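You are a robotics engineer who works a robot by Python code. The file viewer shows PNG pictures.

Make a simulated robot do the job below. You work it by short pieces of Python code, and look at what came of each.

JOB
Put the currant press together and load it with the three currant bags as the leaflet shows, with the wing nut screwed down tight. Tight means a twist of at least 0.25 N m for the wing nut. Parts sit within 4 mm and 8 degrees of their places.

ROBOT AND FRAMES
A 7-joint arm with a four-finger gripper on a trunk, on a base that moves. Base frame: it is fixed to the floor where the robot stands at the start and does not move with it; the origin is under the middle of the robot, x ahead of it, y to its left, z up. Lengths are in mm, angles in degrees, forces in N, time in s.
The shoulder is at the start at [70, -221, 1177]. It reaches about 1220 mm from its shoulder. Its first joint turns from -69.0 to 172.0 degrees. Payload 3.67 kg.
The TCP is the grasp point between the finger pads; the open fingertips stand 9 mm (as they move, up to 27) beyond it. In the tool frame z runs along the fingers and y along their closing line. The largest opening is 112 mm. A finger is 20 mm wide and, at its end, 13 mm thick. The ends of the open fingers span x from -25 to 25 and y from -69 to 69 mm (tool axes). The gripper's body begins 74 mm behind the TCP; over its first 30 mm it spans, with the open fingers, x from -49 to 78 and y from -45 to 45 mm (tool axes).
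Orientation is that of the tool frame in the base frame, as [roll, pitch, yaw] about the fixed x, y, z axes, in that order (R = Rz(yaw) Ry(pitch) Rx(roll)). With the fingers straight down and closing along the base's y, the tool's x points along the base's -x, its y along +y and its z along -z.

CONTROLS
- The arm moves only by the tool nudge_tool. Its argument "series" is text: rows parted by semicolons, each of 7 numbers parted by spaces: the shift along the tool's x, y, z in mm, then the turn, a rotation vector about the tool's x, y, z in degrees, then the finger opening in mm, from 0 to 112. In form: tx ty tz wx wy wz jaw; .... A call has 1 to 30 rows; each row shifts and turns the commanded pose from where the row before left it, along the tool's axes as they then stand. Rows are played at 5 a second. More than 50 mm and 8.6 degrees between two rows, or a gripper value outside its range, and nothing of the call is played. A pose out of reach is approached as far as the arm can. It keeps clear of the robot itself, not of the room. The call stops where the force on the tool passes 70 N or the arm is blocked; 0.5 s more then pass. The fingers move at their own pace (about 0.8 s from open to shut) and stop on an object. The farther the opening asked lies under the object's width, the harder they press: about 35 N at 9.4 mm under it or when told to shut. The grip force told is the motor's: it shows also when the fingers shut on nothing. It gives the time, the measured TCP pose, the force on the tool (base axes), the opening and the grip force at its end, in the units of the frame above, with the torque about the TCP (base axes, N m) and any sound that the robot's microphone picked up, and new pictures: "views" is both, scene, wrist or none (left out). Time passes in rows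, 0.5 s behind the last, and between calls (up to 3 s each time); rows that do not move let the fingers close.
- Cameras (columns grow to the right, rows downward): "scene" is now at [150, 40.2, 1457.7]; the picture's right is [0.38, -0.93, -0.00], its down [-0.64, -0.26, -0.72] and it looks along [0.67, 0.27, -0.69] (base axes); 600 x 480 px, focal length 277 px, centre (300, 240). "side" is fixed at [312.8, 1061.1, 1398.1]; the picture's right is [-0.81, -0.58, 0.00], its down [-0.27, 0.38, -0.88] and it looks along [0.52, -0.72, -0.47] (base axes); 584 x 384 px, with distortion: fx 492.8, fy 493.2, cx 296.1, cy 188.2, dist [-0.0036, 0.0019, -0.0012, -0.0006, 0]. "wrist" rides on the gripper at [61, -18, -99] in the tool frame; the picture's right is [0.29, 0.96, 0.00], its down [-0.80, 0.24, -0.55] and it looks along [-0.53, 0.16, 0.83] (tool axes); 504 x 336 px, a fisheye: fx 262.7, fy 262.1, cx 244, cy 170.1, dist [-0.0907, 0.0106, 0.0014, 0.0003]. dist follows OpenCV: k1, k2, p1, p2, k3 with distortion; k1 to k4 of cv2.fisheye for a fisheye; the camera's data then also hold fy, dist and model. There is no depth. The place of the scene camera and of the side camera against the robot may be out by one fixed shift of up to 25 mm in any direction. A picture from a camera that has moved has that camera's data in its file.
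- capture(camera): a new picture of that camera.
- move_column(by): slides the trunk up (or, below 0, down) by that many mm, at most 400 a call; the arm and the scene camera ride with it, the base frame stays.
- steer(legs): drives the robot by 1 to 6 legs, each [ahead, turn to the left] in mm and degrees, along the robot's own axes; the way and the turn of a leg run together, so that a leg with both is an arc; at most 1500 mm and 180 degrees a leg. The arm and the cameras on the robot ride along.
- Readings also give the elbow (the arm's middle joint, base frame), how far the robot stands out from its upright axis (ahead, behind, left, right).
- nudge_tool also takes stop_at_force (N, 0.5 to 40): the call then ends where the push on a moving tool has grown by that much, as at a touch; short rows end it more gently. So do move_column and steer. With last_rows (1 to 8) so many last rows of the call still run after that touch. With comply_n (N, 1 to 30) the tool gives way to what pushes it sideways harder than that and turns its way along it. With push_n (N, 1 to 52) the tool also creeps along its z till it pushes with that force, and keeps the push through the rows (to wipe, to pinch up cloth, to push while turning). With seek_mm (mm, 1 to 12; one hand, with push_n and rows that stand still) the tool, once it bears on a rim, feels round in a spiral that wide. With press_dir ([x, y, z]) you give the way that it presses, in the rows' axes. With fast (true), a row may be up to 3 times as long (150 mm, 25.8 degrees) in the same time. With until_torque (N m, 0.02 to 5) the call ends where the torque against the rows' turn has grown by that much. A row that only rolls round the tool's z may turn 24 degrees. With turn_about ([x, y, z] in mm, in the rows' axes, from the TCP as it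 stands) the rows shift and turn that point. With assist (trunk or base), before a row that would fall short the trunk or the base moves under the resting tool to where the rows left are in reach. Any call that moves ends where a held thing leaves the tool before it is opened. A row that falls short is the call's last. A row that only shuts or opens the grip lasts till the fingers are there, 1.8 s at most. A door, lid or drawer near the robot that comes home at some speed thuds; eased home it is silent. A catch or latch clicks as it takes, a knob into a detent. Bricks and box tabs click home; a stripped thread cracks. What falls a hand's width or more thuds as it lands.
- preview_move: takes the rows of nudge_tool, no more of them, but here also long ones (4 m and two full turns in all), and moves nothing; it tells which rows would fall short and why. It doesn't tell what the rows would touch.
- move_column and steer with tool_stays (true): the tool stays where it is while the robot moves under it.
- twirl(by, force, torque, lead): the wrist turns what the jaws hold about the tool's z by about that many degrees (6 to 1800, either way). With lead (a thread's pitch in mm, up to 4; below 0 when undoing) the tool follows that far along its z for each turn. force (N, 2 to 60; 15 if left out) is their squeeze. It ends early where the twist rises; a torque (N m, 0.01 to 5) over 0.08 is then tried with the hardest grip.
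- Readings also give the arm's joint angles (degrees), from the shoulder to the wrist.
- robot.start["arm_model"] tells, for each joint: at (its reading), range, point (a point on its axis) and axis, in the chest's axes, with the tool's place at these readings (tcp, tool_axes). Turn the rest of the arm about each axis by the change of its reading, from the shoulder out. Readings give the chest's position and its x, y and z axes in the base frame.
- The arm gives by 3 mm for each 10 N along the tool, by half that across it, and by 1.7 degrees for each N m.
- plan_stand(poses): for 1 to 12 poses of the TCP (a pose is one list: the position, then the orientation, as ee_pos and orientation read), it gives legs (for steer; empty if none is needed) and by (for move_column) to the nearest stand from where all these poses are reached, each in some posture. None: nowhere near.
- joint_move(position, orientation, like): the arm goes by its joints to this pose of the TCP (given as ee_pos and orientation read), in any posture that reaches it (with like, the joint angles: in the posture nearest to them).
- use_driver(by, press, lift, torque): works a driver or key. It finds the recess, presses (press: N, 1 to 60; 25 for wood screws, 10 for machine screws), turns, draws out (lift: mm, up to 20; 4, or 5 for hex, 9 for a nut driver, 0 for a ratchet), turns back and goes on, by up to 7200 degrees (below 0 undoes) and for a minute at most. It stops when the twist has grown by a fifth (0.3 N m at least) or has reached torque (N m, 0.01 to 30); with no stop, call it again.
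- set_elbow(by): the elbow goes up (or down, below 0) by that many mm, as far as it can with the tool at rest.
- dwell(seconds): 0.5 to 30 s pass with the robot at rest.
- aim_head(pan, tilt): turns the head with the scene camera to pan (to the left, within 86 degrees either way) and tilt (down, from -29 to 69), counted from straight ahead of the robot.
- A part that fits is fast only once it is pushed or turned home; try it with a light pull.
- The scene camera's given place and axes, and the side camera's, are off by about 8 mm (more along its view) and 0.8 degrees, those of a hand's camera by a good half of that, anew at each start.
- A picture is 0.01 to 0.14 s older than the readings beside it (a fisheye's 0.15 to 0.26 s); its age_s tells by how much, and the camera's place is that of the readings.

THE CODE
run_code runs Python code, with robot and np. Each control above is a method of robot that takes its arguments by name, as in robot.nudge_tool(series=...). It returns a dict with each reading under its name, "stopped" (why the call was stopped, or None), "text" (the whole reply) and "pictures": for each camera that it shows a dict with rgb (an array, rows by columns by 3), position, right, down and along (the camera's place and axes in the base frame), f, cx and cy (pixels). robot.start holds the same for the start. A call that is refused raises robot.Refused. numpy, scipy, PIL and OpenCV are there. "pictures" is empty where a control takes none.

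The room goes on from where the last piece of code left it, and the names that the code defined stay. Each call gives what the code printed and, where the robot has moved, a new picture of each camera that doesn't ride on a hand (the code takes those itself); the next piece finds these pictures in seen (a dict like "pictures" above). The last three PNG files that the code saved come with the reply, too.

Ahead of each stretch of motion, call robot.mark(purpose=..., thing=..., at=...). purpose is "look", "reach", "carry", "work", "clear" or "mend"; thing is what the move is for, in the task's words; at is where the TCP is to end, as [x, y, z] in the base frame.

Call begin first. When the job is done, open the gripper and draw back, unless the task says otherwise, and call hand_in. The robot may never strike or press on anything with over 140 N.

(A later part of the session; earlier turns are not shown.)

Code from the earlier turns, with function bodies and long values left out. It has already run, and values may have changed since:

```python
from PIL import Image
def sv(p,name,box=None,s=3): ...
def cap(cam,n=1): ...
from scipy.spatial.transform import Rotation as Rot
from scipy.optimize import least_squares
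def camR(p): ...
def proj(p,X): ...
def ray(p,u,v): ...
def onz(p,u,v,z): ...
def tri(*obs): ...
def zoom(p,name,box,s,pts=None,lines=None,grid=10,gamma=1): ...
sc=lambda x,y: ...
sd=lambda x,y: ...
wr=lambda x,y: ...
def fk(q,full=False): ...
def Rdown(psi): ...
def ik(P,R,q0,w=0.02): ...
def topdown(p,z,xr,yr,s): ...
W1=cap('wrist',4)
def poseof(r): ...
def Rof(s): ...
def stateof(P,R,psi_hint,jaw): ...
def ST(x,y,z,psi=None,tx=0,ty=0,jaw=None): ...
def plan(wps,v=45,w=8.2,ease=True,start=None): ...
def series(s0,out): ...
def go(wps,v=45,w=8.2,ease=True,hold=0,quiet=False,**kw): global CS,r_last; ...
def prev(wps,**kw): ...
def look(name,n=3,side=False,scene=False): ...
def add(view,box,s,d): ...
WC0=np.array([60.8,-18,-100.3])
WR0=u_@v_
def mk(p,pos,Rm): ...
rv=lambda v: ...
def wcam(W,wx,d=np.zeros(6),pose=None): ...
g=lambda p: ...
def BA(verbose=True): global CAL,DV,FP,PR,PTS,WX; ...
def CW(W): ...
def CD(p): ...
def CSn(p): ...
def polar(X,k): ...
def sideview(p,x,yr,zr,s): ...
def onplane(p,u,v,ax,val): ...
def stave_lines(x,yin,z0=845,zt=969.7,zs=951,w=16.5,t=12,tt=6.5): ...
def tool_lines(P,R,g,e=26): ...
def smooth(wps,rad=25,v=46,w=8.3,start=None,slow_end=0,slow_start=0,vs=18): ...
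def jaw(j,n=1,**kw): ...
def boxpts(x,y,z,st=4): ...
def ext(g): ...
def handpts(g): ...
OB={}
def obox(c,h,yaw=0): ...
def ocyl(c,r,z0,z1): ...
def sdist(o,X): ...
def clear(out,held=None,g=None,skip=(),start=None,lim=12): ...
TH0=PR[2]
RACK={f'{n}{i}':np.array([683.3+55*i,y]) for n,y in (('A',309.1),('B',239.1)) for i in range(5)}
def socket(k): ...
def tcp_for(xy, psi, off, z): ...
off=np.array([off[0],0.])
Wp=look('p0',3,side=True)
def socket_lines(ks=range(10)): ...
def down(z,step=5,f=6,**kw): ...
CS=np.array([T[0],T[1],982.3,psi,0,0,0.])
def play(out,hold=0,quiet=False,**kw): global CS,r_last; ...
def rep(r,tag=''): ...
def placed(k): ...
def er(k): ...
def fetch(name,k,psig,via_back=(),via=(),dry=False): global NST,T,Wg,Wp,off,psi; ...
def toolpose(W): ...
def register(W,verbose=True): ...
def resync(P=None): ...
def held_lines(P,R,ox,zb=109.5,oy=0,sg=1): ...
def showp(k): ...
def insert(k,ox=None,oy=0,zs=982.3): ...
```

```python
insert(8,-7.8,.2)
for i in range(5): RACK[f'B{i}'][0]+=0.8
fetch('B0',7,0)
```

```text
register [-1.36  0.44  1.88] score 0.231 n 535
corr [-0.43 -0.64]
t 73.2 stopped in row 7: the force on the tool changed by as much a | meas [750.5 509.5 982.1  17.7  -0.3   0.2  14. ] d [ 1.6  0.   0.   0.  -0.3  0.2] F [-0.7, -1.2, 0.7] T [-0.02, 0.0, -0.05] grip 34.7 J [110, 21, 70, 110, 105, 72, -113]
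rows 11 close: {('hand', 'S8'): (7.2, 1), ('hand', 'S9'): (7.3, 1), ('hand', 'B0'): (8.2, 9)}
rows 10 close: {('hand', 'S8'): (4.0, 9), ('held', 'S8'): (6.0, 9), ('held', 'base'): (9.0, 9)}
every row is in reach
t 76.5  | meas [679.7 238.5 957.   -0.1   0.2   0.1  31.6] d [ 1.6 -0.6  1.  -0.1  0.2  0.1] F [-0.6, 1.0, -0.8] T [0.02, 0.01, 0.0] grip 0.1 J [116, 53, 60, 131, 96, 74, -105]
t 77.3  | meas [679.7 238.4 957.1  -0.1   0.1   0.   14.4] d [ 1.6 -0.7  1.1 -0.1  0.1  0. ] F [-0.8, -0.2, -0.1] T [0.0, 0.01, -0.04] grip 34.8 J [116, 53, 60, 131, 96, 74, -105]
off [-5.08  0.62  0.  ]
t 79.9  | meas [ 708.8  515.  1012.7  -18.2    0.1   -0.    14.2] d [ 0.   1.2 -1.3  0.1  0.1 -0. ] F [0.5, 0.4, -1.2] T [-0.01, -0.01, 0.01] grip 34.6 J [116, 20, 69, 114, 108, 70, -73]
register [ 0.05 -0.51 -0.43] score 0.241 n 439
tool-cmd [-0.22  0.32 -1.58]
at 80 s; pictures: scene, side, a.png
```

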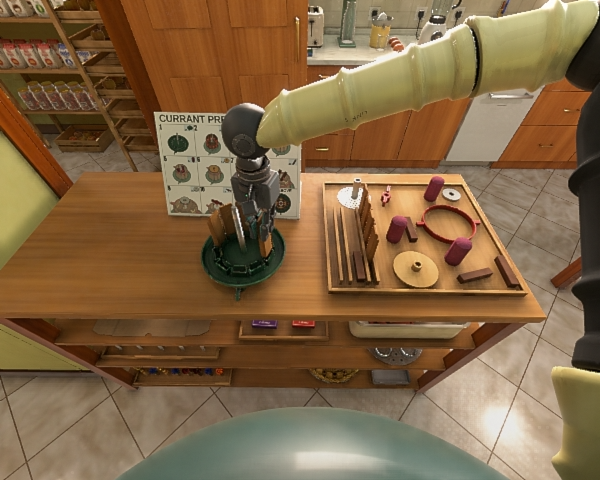

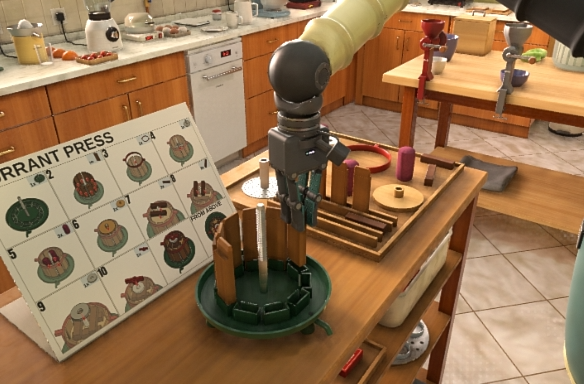

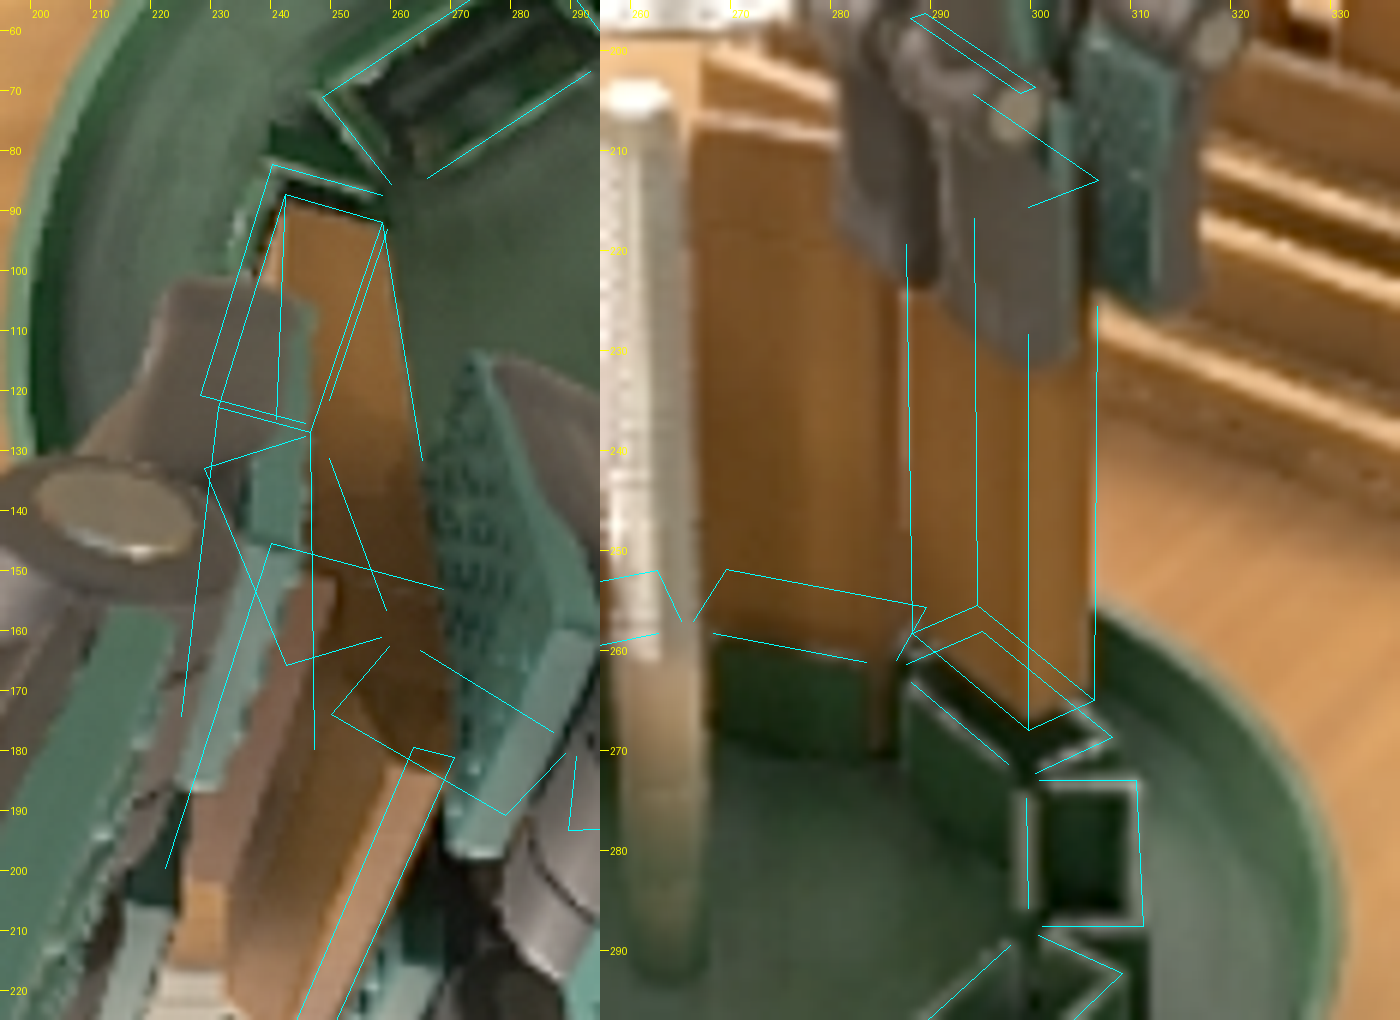

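```python
insert(7,-5.8,0,zs=983)
fetch('B1',6,0)
```

```text
register [ 0.05 -0.51 -0.43] score 0.241 n 439
corr [-0.46 -0.2 ]
t 81.6  | meas [709.4 513.2 983.3 -18.2   0.1   0.1  14.2] d [ 1.3 -0.9  2.3  0.1  0.1  0.1] F [-0.5, 0.6, 3.2] T [-0.03, -0.02, 0.02] grip 34.9 J [114, 19, 67, 114, 106, 68, -72]
rows 11 close: {('hand', 'S8'): (6.4, 1), ('hand', 'S7'): (7.4, 1), ('hand', 'B1'): (8.2, 9)}
rows 11 close: {('hand', 'S7'): (4.0, 10), ('held', 'S7'): (6.0, 10), ('held', 'base'): (9.0, 10)}
every row is in reach
t 85.3  | meas [733.2 239.7 957.5  -0.2  -0.2   0.1  31.9] d [ 0.1  0.6  1.5 -0.2 -0.2  0.1] F [-0.9, -0.9, -0.1] T [-0.01, 0.0, -0.01] grip 0.1 J [114, 51, 61, 124, 97, 74, -110]
t 85.9  | meas [733.5 240.  958.   -0.2  -0.2   0.1  14. ] d [ 0.4  0.9  2.  -0.2 -0.2  0.1] F [0.0, -0.5, -0.3] T [-0.01, 0.03, 0.01] grip 34.8 J [114, 51, 61, 124, 97, 74, -110]
off [-6.42 -0.56  0.  ]
t 88.6  | meas [ 675.4  541.6 1014.2  -54.4    0.1    0.    14. ] d [-0.1 -1.1  0.2 -0.1  0.1  0. ] F [-0.5, -0.4, -0.3] T [0.03, -0.04, 0.0] grip 33.9 J [119, 16, 67, 116, 111, 66, -34]
register [-0.53  0.48 -0.5 ] score 0.229 n 326
tool-cmd [-1.34 -0.44 -0.76]
at 89 s; pictures: scene, side, a.png
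```

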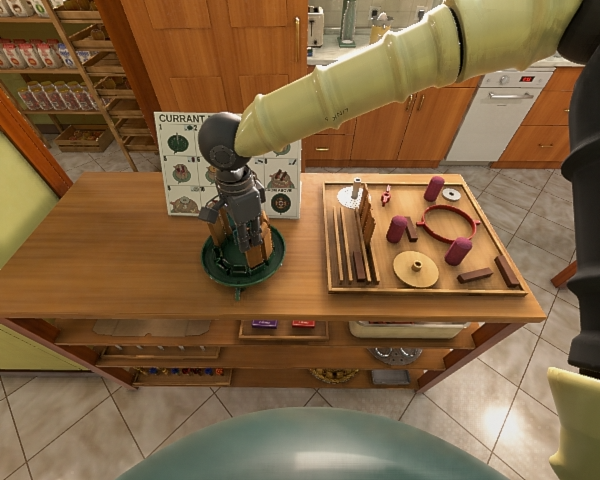

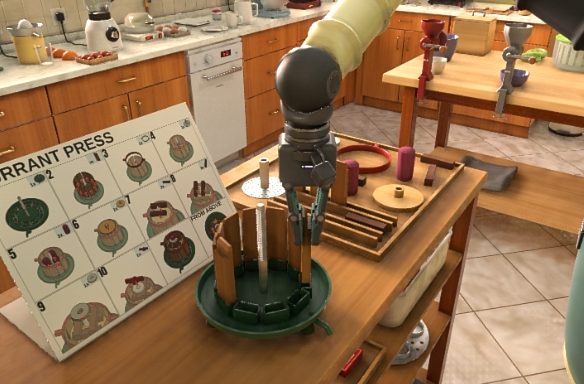

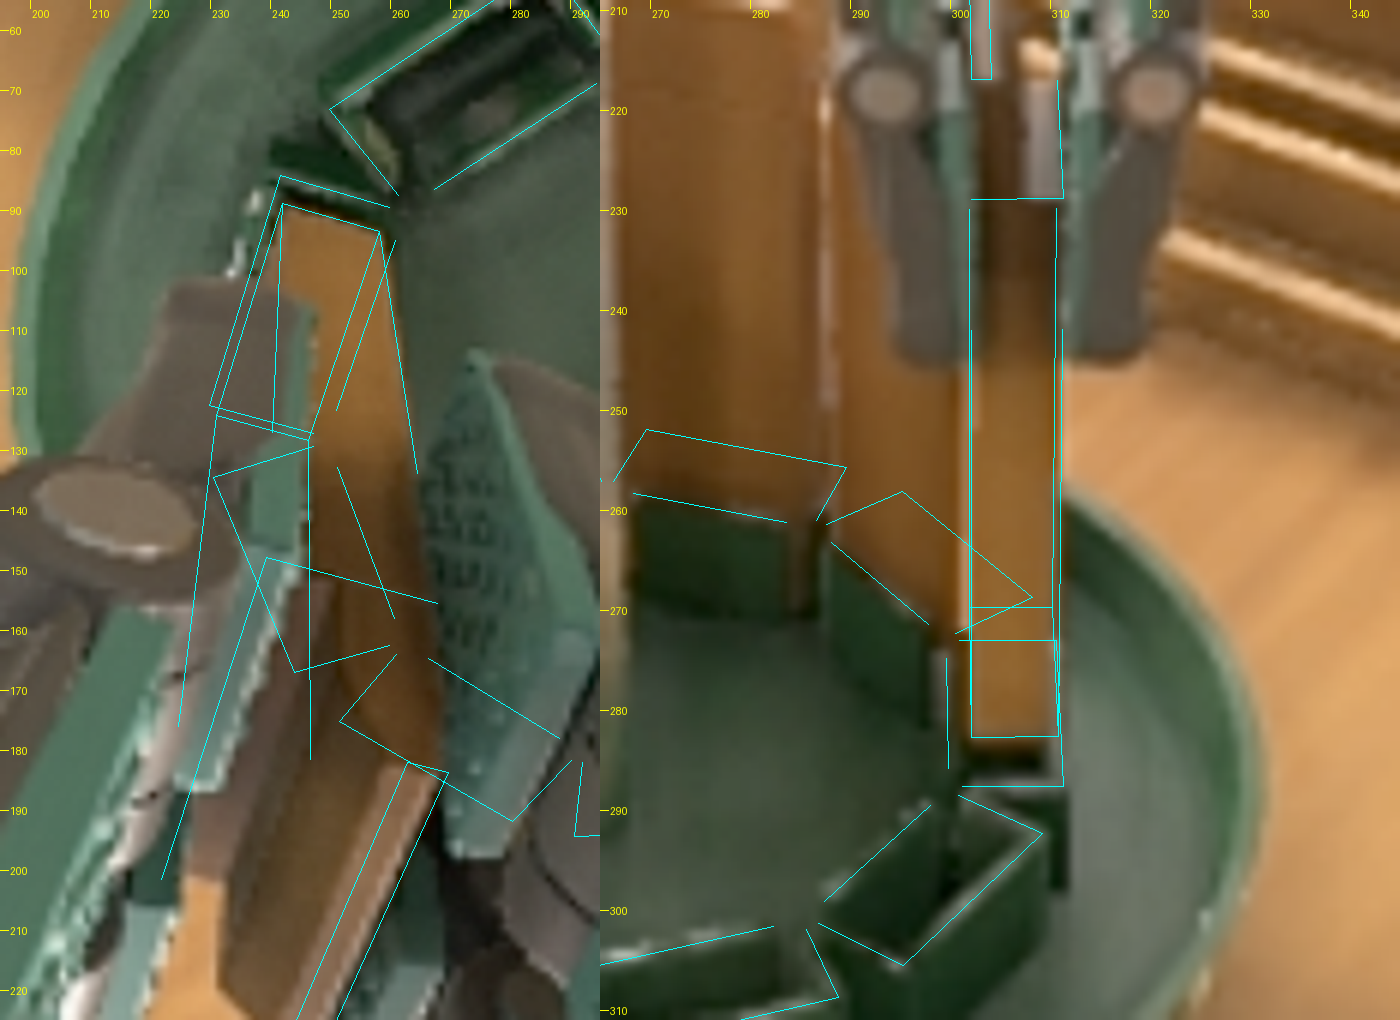

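```python
insert(6,-6.5,0,zs=983.5)
fetch('B2',5,0,via=[ST(635,510,1048)])
```

```text
register [-0.53  0.48 -0.5 ] score 0.229 n 326
corr [1.19 0.6 ]
t 90.7 stopped in row 7: the force on the tool changed by as much a | meas [676.9 543.9 984.3 -54.4   0.2   0.   14. ] d [ 1.5  1.1  0.  -0.1  0.2  0. ] F [-1.2, -0.8, 1.0] T [-0.04, 0.07, 0.02] grip 35.4 J [118, 15, 66, 116, 109, 65, -33]
rows 12 close: {('hand', 'S6'): (7.1, 0), ('hand', 'S7'): (8.1, 1), ('hand', 'B2'): (8.2, 10)}
rows 15 close: {('hand', 'S6'): (4.0, 14), ('held', 'S6'): (6.0, 14), ('held', 'base'): (9.0, 14)}
every row is in reach
t 94.6  | meas [787.9 238.3 957.3   0.2  -0.3  -0.1  32.4] d [-0.2 -0.8  1.3  0.2 -0.3 -0.1] F [-0.2, -0.5, 0.2] T [0.0, 0.03, 0.02] grip 0.1 J [112, 48, 63, 116, 99, 74, -115]
t 95.2  | meas [789.2 238.8 956.1   0.3  -0.4  -0.1  14.2] d [ 1.1 -0.3  0.1  0.3 -0.4 -0.1] F [-1.1, -0.2, -0.8] T [0.02, 0.0, -0.01] grip 34.6 J [112, 48, 63, 116, 99, 74, -115]
off [-6.14  0.03  0.01]
t 98.8  | meas [ 666.   583.2 1017.4  -90.4   -0.2   -0.    14.2] d [-0.3 -1.1  3.4 -0.1 -0.2 -0. ] F [-0.9, -0.8, 0.1] T [0.04, -0.01, 0.0] grip 34.6 J [122, 10, 66, 113, 115, 63, 3]
register [-0.34  1.37 -0.02] score 0.229 n 228
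tool-cmd [-0.97  0.37  3.29]
at 99 s; pictures: scene, side, a.png
```

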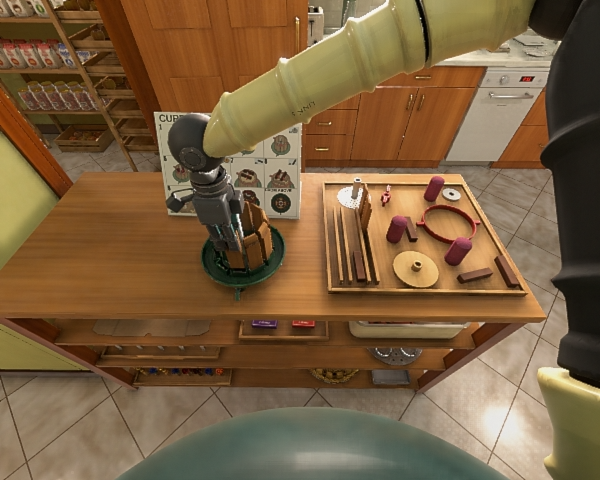

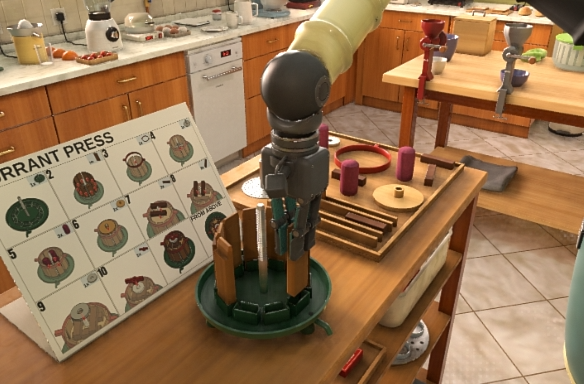

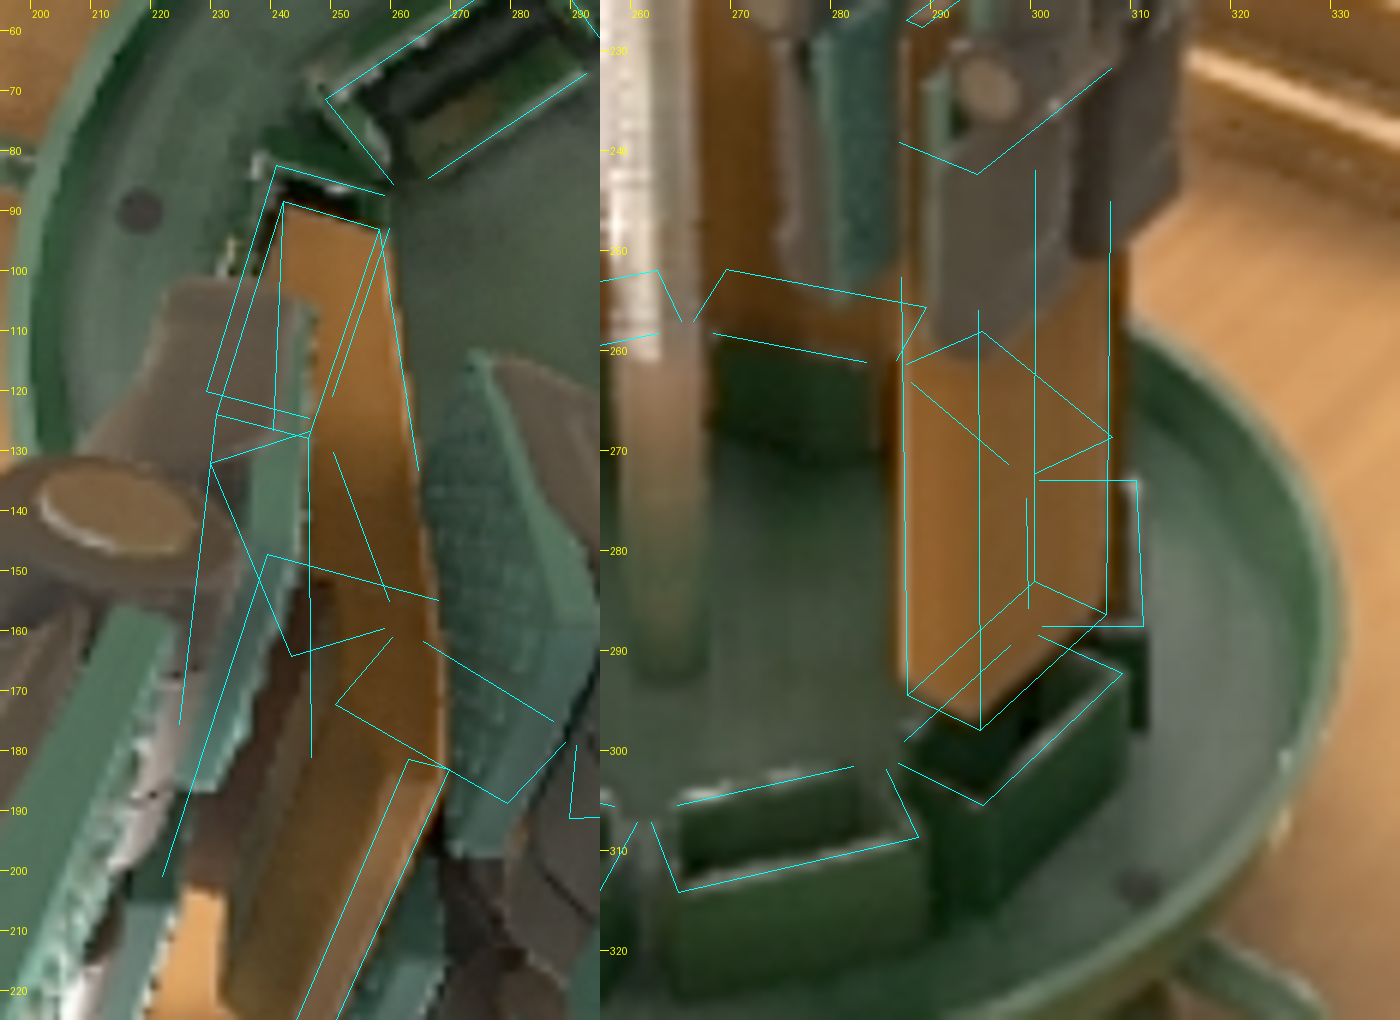

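```python
insert(5,-6.3,0.9,zs=983)
fetch('B3',4,0,via=[ST(630,505,1050),ST(618,610,1050)])
```

```text
register [-0.34  1.37 -0.02] score 0.229 n 228
corr [0.01 0.07]
t 101.0 stopped in row 7: the force on the tool changed by as much a | meas [668.5 584.7 983.4 -90.4   0.1  -0.   14.2] d [ 3.1  0.2  0.  -0.1  0.1 -0. ] F [-0.6, 0.3, 1.0] T [0.01, -0.01, -0.03] grip 34.7 J [120, 9, 64, 113, 112, 61, 4]
rows 16 close: {('hand', 'S5'): (7.2, 1), ('hand', 'S6'): (8.1, 1), ('hand', 'B3'): (8.3, 15)}
rows 20 close: {('hand', 'S5'): (4.0, 19), ('held', 'S5'): (6.0, 19), ('held', 'base'): (9.0, 19)}
every row is in reach
t 105.3  | meas [843.8 239.1 953.7  -0.1   0.1   0.1  31.3] d [ 0.7  0.  -2.3 -0.1  0.1  0.1] F [0.0, -0.7, 1.1] T [0.03, -0.03, 0.0] grip 0.1 J [110, 46, 64, 108, 100, 75, -120]
t 105.8  | meas [844.1 239.1 953.5  -0.1  -0.    0.1  14.3] d [ 1.   0.  -2.5 -0.1 -0.   0.1] F [0.1, 0.6, -0.1] T [0.07, -0.02, 0.0] grip 34.9 J [109, 46, 65, 108, 100, 75, -120]
off [-5.14  0.4   0.01]
t 110.2  | meas [ 682.5  624.2 1013.8 -126.2    0.1    0.2   13.9] d [-0.2  1.4 -0.2  0.1  0.1  0.2] F [-0.3, -0.4, -0.3] T [-0.03, 0.01, 0.02] grip 34.8 J [123, 5, 64, 108, 119, 61, 35]
register [ 0.5  -1.19  0.85] score 0.204 n 120
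tool-cmd [-0.25  0.48  0.33]
at 110 s; pictures: scene, side, a.png
```

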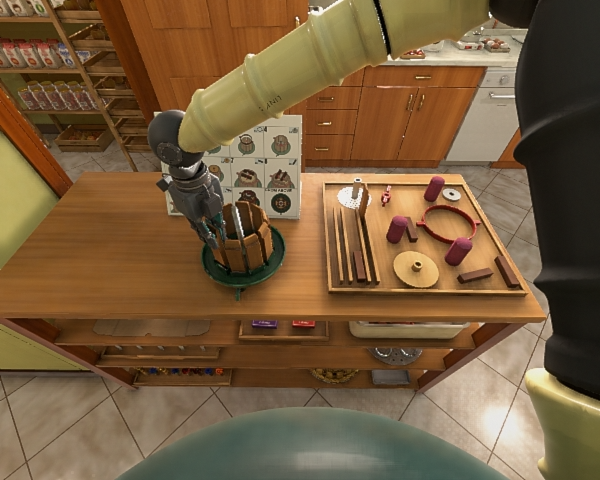

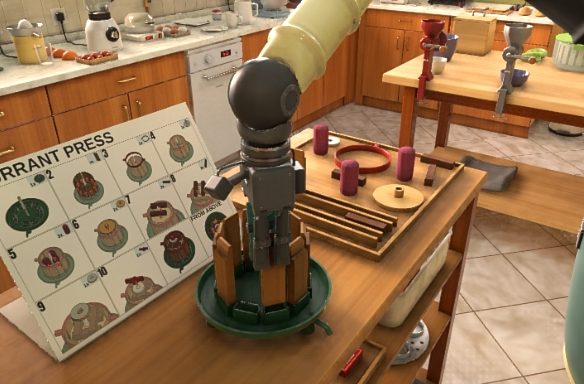

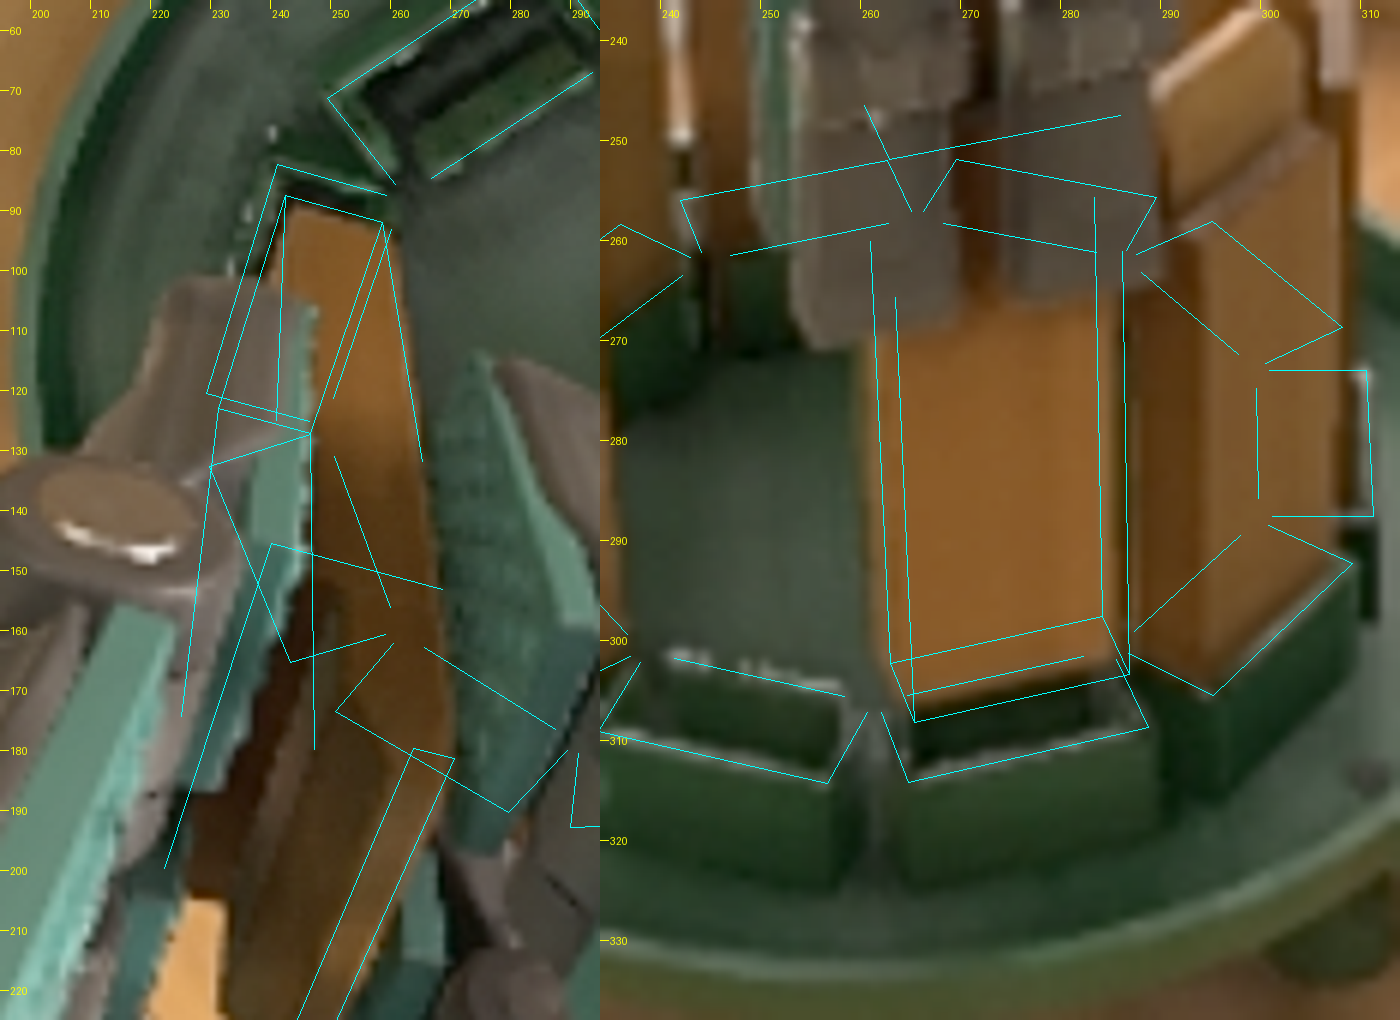

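```python
ct=mk(W1,WC0+WX[:3],rv(WX[3:])@WR0)
print('tip g14',onplane(ct,273.5,113.3,0,24.7),onplane(ct,273.5,113.3,1,7),'g34',onplane(ct,291.5,119,0,24.7),onplane(ct,291.5,119,1,17))
insert(4,-5.2,0.5,zs=980.7)
def ext(g): return 9+18*(1-((g-18)/94)**2)
al=-25; Rg=Rof([0,0,0,0,0,al]); B4=np.array([903.6,239.1])
K=np.array([B4[0]-13.4,B4[1]+3.5,969.3-15.5]); G=K-Rg@np.array([24.7,0,ext(7)]); print('G',G)
s0=CS.copy(); s0[6]=28
w1=[ST(CS[0],CS[1],1075,CS[3],jaw=28),ST(680,520,1075,-85,0,-8),ST(G[0],G[1],1040,0,0,al,jaw=24),ST(*G,0,0,al,jaw=24)]
o1=smooth(w1,rad=28,start=s0)
ob=OB.pop('B4'); clear(o1,None,26,start=s0,lim=20)
psi=TH0+108+90-360; rel=np.r_[B4,845.8]-G
Tl=np.r_[socket(3),872.6]-Rot.from_euler('z',psi,degrees=True).apply(rel); print('seat',Tl)
heldL=(boxpts((B4[0]-17,B4[0]+17),(B4[1]-7,B4[1]+7),(845.8,969.3))-G)@Rg
e,t=er(3); s1=o1[-1].copy(); s1[6]=0
w2=[ST(G[0],G[1],G[2]+75,0,0,al,jaw=0),ST(845,500,1080,-65,0,al),ST(840,680,1080,-125,0,al),ST(*(Tl[:2]+45*e),1070,psi,0,al),ST(*Tl[:2],Tl[2]+58,psi,0,al),ST(*Tl[:2],Tl[2]+32,psi,0,al)]
o2=smooth(w2,rad=20,start=s1); clear(o2,heldL,7,skip=('rails','tray'),start=s1,lim=25)
clear([np.r_[Tl,psi,0,al,0]],heldL,7,start=o2[-1],skip=('base',))
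print(prev(w1+w2))
```

```text
tip g14 [24.7   6.95 26.99] [24.63  7.   27.22] g34 [24.7  17.18 26.83] [24.9  17.   26.23]
register [ 0.5  -1.19  0.85] score 0.204 n 120
corr [-0.02 -0.37]
t 112.4 stopped in row 7: the force on the tool changed by as much a | meas [ 682.   622.6  981.7 -126.1    0.4    0.2   13.9] d [-0.3 -0.6  0.   0.2  0.4  0.2] F [-0.8, 1.2, 1.6] T [0.04, 0.11, -0.04] grip 34.9 J [121, 4, 62, 108, 116, 59, 36]
G [901.28 242.6  988.49]
rows 20 close: {('hand', 'S5'): (4.7, 0), ('hand', 'S4'): (5.5, 1), ('hand', 'spindle'): (17.7, 5)}
seat [ 717.58  640.96 1015.29]
rows 24 close: {('held', 'S2'): (6.0, 23), ('held', 'S4'): (6.0, 23), ('held', 'base'): (9.6, 23), ('held', 'S0'): (16.2, 14), ('hand', 'S2'): (18.4, 23), ('held', 'S1'): (19.3, 14), ('held', 'S9'): (23.8, 11)}
rows 1 close: {('hand', 'S4'): (1.5, 0), ('hand', 'S2'): (2.0, 0), ('held', 'S2'): (6.0, 0), ('held', 'S4'): (6.0, 0)}
every row is in reach
at 112 s; pictures: scene, side
```

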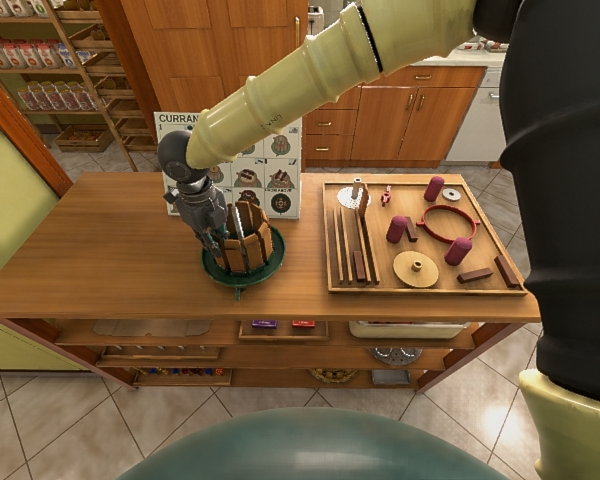

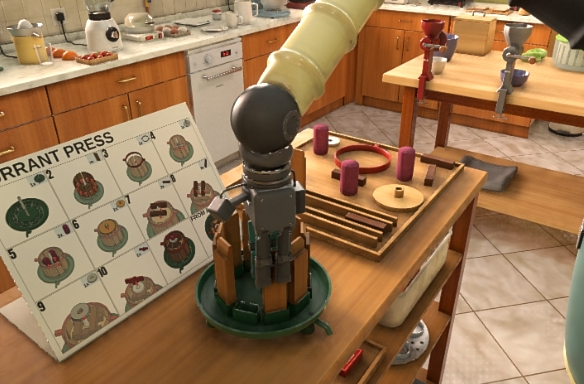

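```python
robot.mark(purpose='clear',thing='stave 9',at=[CS[0],CS[1],1075]); jaw(26,quiet=True)
robot.mark(purpose='reach',thing='stave 10',at=list(G))
r=play(smooth(w1,rad=28),hold=1)
Wg=look('g3',3,side=True); P,R=toolpose(Wg)
L=stave_lines(B4[0],B4[1]+7,z0=845.8,zt=969.3,zs=949.3,w=17,t=14,tt=7)
zoom(CW(Wg),'a.png',(170,0,340,220),6,lines=L)
zoom(CD(Wg['side']),'b.png',(270,110,340,210),10,lines=L+tool_lines(P,R,24,27),gamma=.8)
```

```text
t 117.5  | meas [902.7 241.6 986.9  -0.1  -0.1 -25.2  24.8] d [ 1.4 -1.  -1.6 -0.1 -0.1 -0.2] F [-0.1, 0.0, -0.6] T [0.0, 0.0, -0.02] grip 0.1 J [116, 46, 58, 114, 77, 62, -107]
at 117 s; pictures: scene, side, a.png, b.png
```

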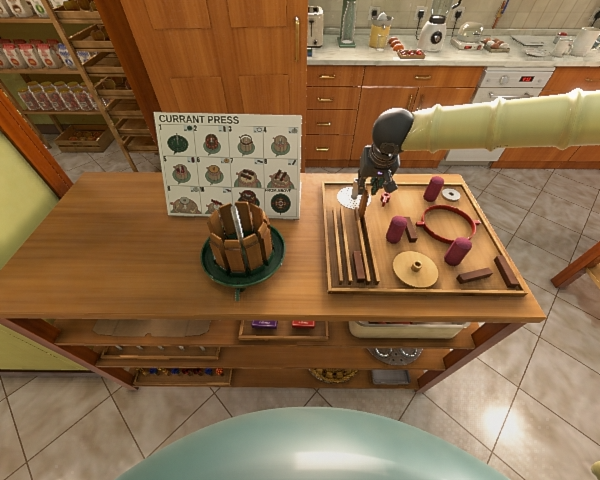

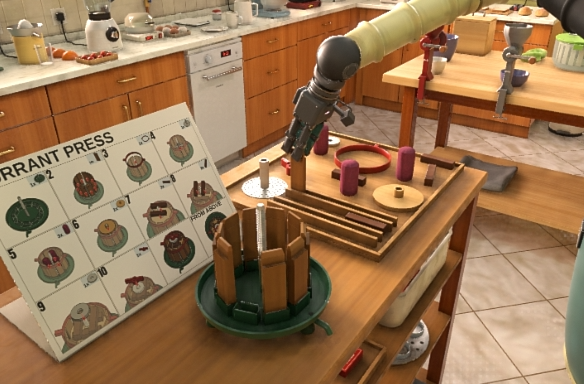

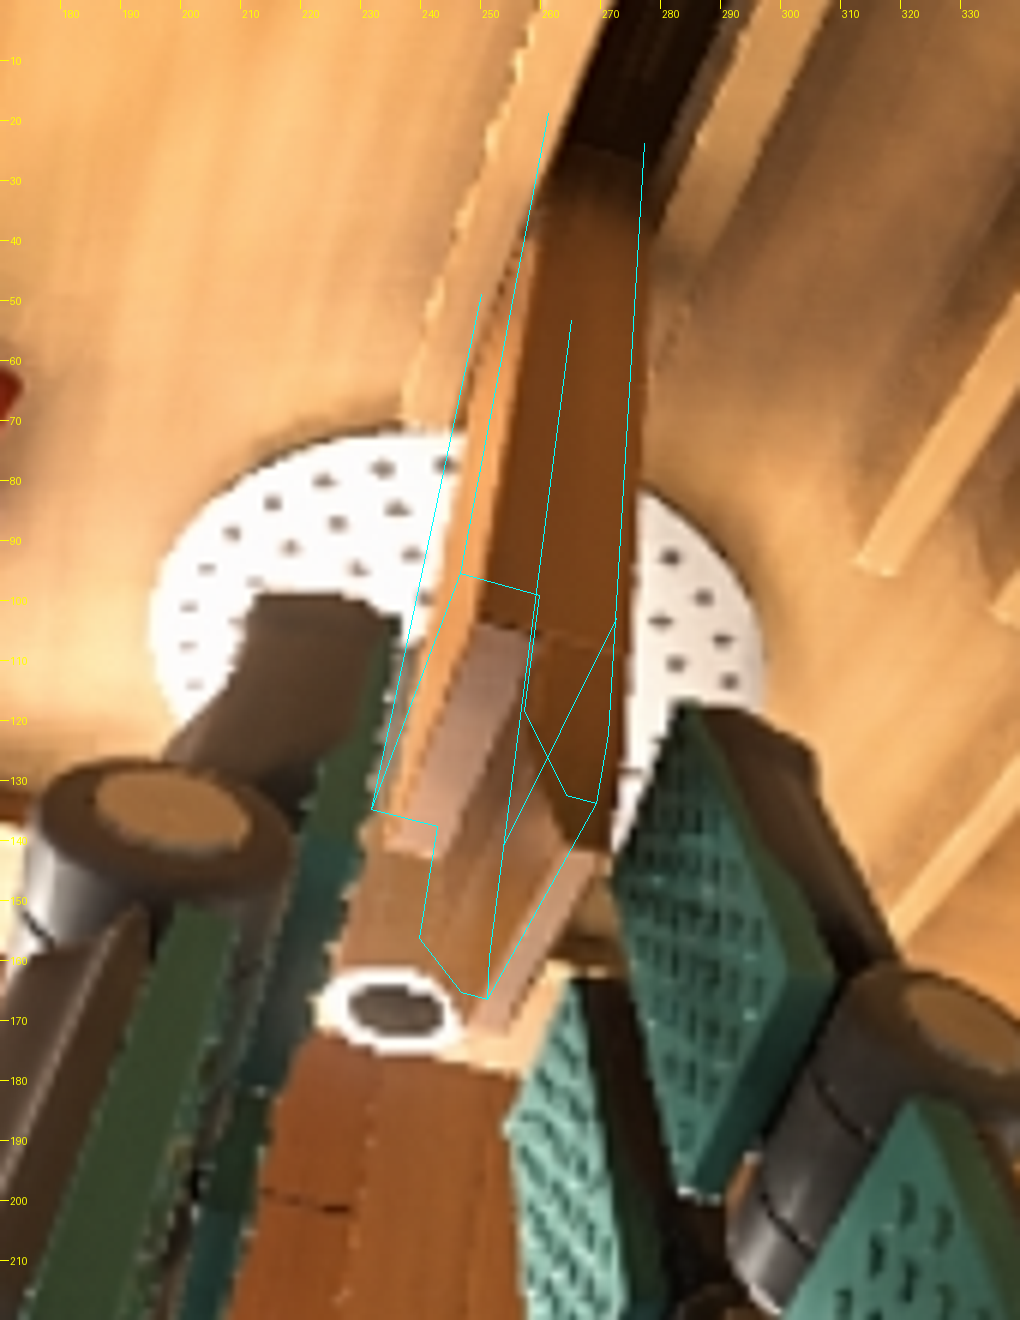

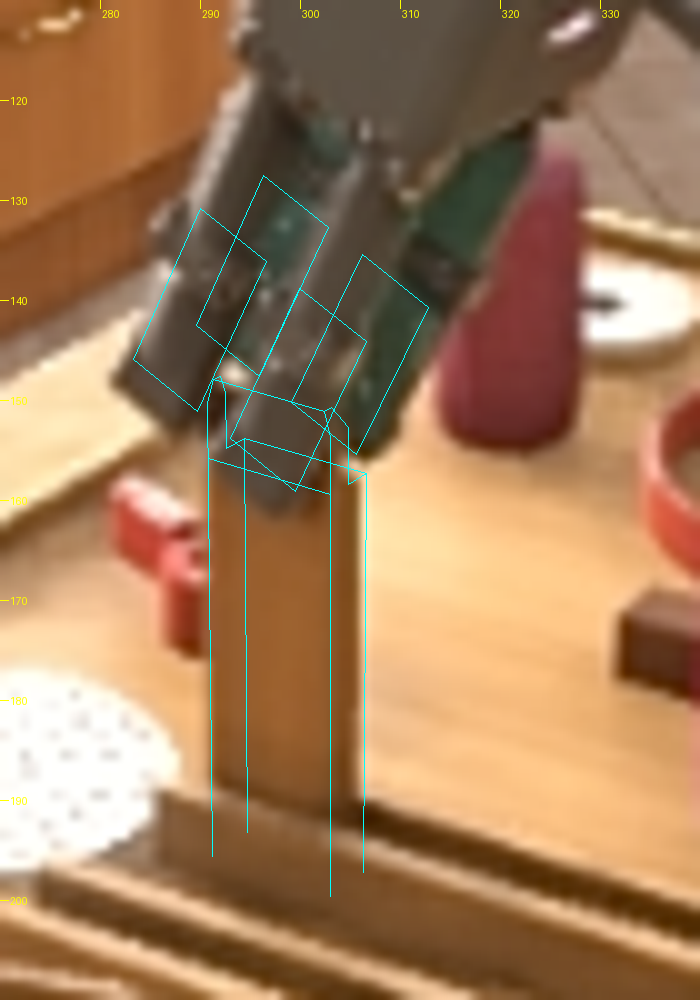

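```python
cam=CW(Wg)
uv=np.array([(478,625),(385,848),(625,650),(608,853),(505,1033),(552,143),(648,165)])/6+[170,0]
M=np.array([(-17,-7,949.5),(17,-7,949.5),(-17,7,949.5),(-14.5,7,970.3),(14.5,7,970.3),(-17,-7,845.8),(-17,7,845.8)])+[*B4,0]
s=least_squares(lambda d:(proj(cam,M+d)-uv).ravel(),np.zeros(3)); print(s.x,s.fun.reshape(-1,2).round(1).tolist())
P,R=toolpose(Wg); print('tool',P,'K',P+R@[24.7,0,27],'stave',B4+s.x[:2], 'K rel',P+R@[24.7,0,27]-np.r_[B4,970]-s.x)
```

```text
[3.9  2.45 0.21] [[-0.4, -1.7], [0.0, -1.2], [0.5, 1.6], [-0.5, 0.8], [-0.6, -0.1], [0.8, -0.4], [0.7, 0.9]]
tool [902.16 241.25 986.61] K [891.27 241.32 951.68] stave [907.5  241.55] K rel [-16.23  -0.23 -18.53]
at 117 s; pictures: none, as the robot has not moved
```

```python
Sxy=B4+s.x[:2]; Pt=P.copy(); CS[:3]=Pt
tgt=CS.copy(); tgt[:3]+=[2.6,3.4,2.4]; tgt[6]=16
t2=tgt.copy(); t2[6]=0
r=play([tgt,t2,t2]); 
Wg=look('g3b',3)
rel=np.r_[Sxy[0],tgt[1]-3.5,845.8+s.x[2]]-tgt[:3]; print('rel',rel)
Tl=np.r_[socket(3),872.6]-Rot.from_euler('z',psi,degrees=True).apply(rel)
G=CS[:3].copy()
w2=[ST(G[0],G[1],G[2]+75,0,0,al,jaw=0),ST(845,500,1080,-65,0,al),ST(840,680,1080,-125,0,al),ST(*(Tl[:2]+45*e),1070,psi,0,al),ST(*Tl[:2],Tl[2]+58,psi,0,al),ST(*Tl[:2],Tl[2]+32,psi,0,al)]
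o2=smooth(w2,rad=20)
assert 5<r['grip_width']<9.5
robot.mark(purpose='carry',thing='stave 10',at=list(Tl))
r=play(o2,hold=1)
Wp=look('p3',3,side=True); P,R=toolpose(Wp)
def last_lines(P,R):
    Rg=Rof([0,0,0,0,0,al]); return [(l@Rg)@R.T+P for l in stave_lines(rel[0],rel[1]+7,z0=rel[2],zt=rel[2]+124.3,zs=rel[2]+103.7,w=17,t=14,tt=7)]
L=socket_lines()+last_lines(P,R)
zoom(CW(Wp),'a.png',(170,0,340,200),7,lines=L,gamma=.7)
zoom(CD(Wp['side']),'b.png',(205,225,305,330),12,lines=L,gamma=.7)
```

```text
t 118.3  | meas [905.1 243.  989.3  -0.    0.  -25.    8.4] d [ 0.3 -1.6  0.3 -0.   0.  -0. ] F [0.3, 0.5, 0.4] T [-0.08, 0.01, 0.03] grip 34.6 J [116, 45, 58, 113, 77, 62, -107]
rel [   2.74   -3.5  -143.  ]
t 123.7  | meas [ 717.8  641.5 1048.9 -162.     0.1  -24.9    8.4] d [-0.2  0.4  1.3  0.3  0.1  0.1] F [-0.2, -0.5, -0.9] T [-0.01, -0.02, 0.03] grip 34.5 J [118, 0, 64, 87, 143, 83, 53]
at 124 s; pictures: scene, side, a.png, b.png
```

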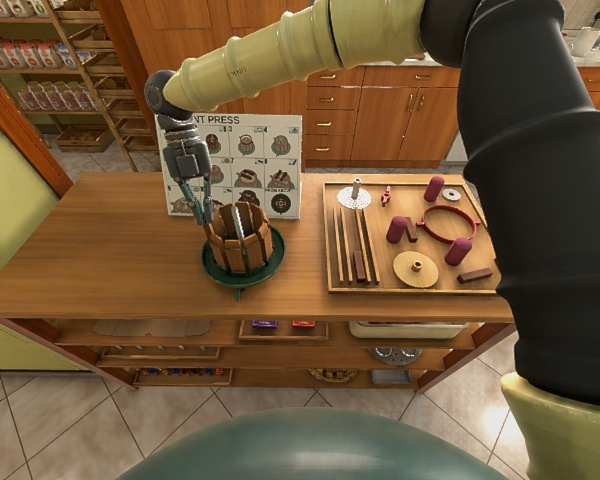

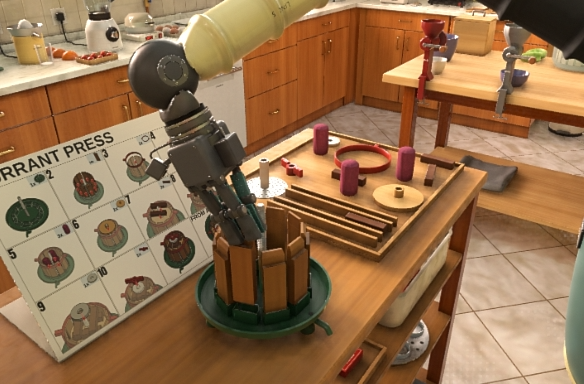

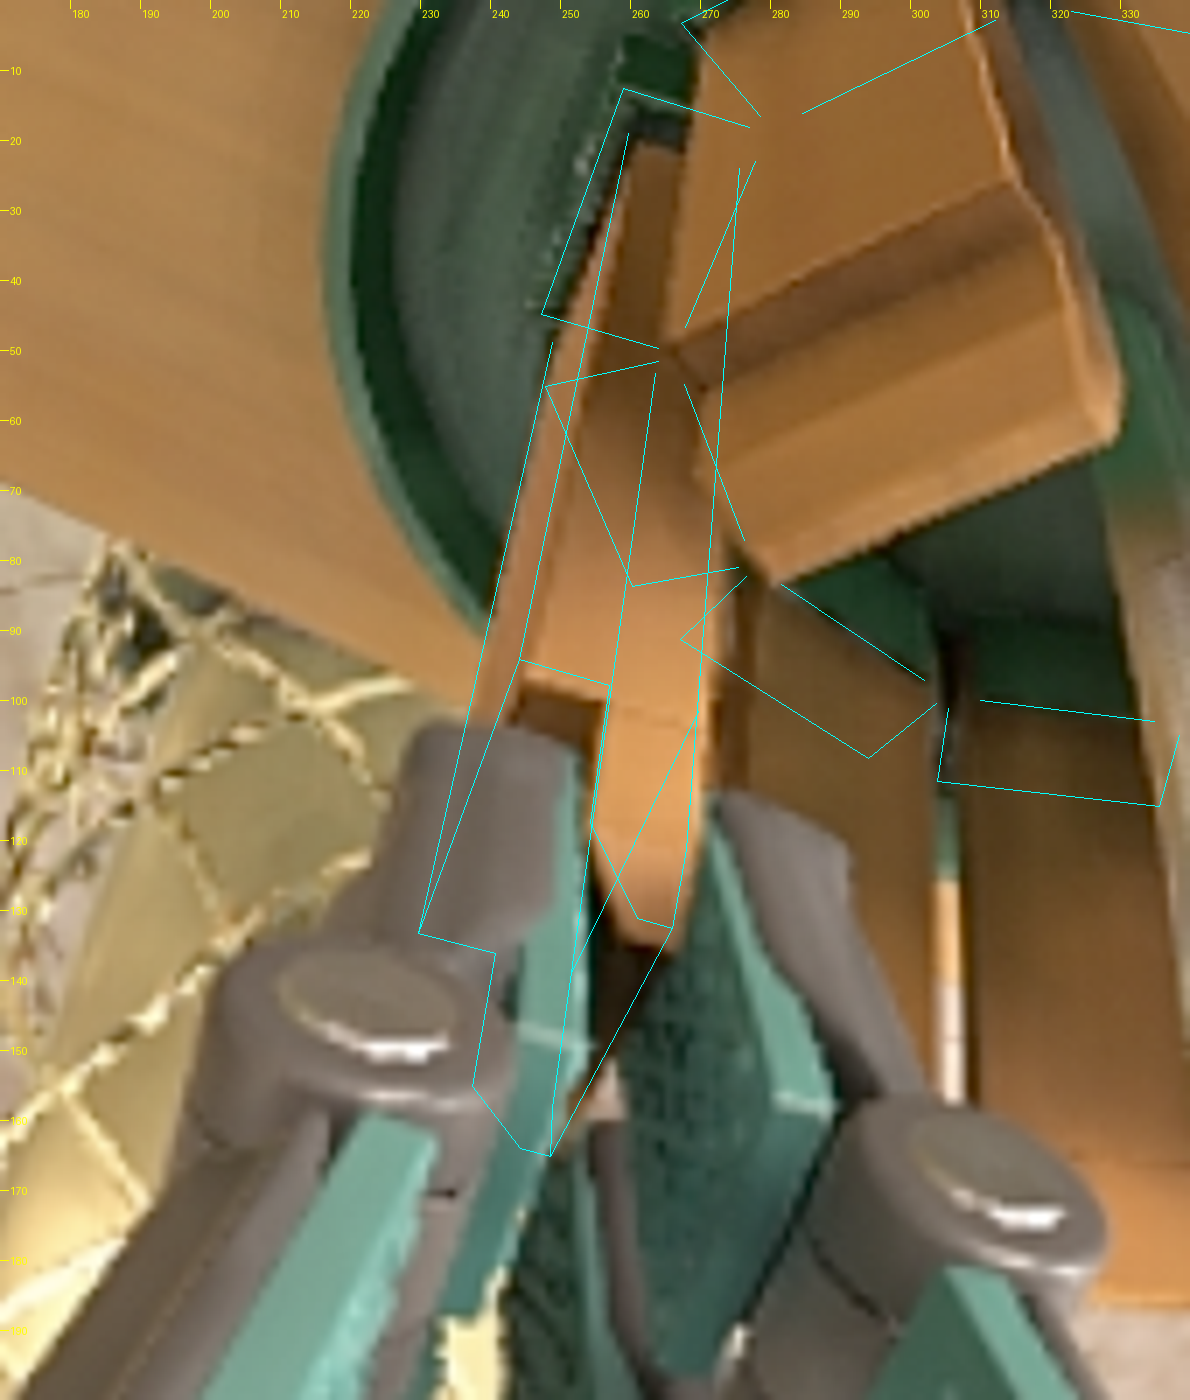

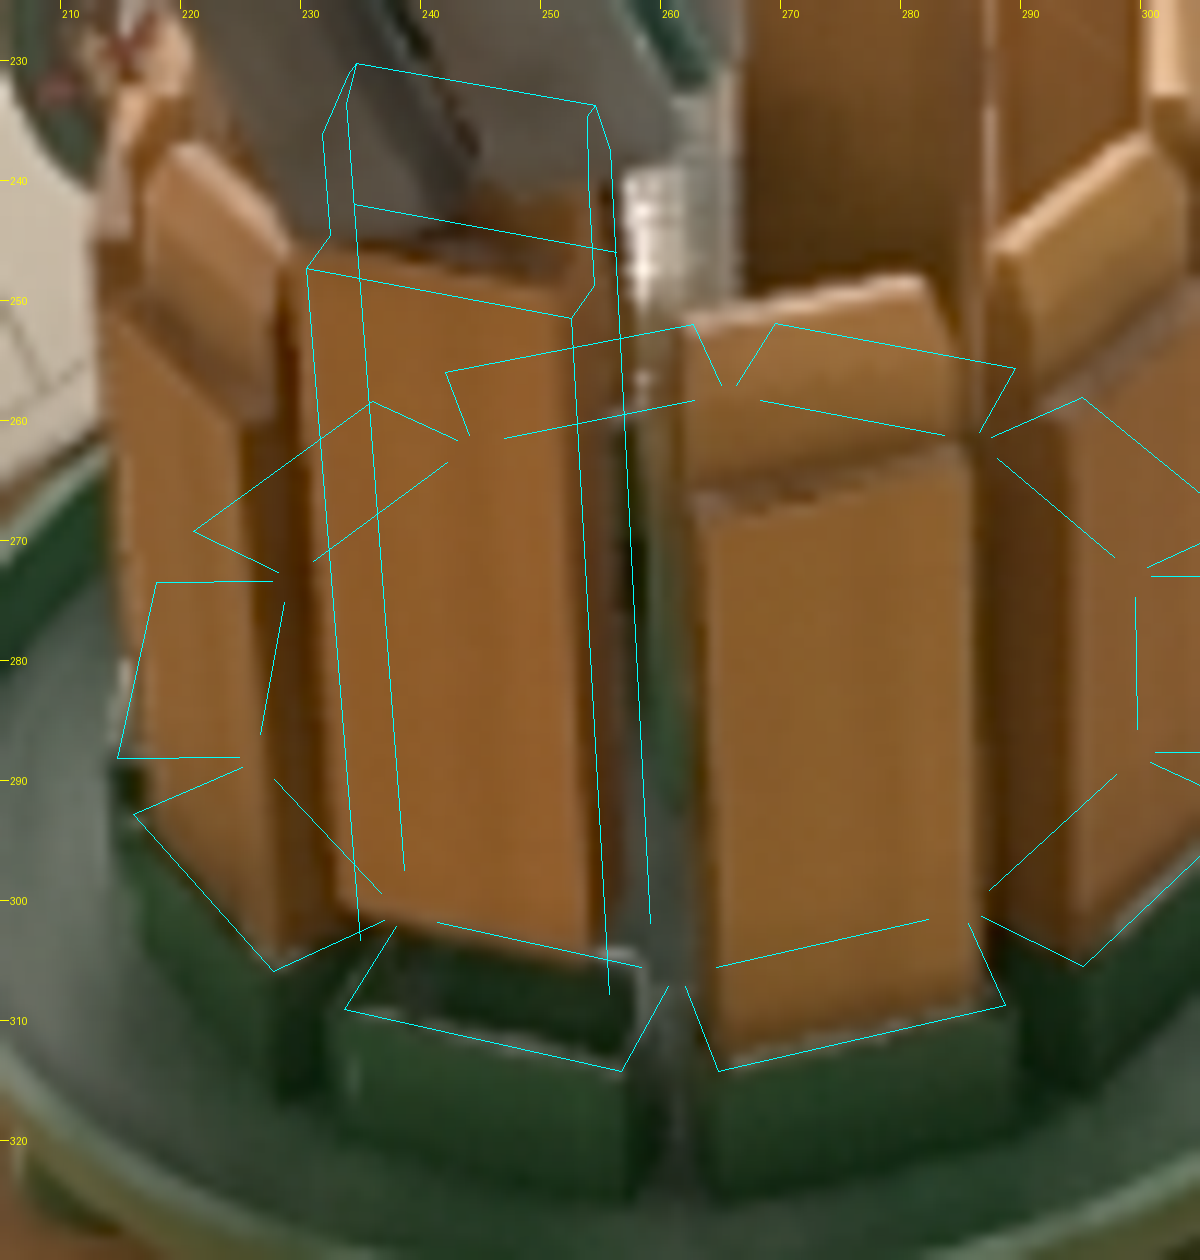

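```python
zoom(CW(Wp),'a.png',(235,0,285,60),20,gamma=.6)
X,e_=tri((CW(Wp),260.7,20.5),(CD(Wp['side']),233.1,300.0)); print(X,polar(X,3),e_)
X,e_=tri((CW(Wp),258.3,12.9),(CD(Wp['side']),233.9,309.1)); print(X,polar(X,3),e_)
X,e_=tri((CW(Wp),245,97.5),(CD(Wp['side']),229.5,245.2)); print(X,polar(X,3),e_)
print(polar(P,3),polar(Tl,3))
zoom(CD(Wp['side']),'b.png',(220,280,270,325),20,gamma=.7)
```

```text
[730.46 656.17 911.6 ] [ 76.12 -19.22] [[-0.4, -0.7], [0.4, -0.3]]
[728.97 658.65 895.48] [ 78.94 -18.55] [[0.1, 0.1], [-0.1, 0.0]]
[ 729.47  655.67 1012.48] [ 75.94 -18.12] [[-0.3, -0.5], [0.2, -0.2]]
[65.75 -2.58] [65.55 -2.74]
at 124 s; pictures: a.png, b.png
```

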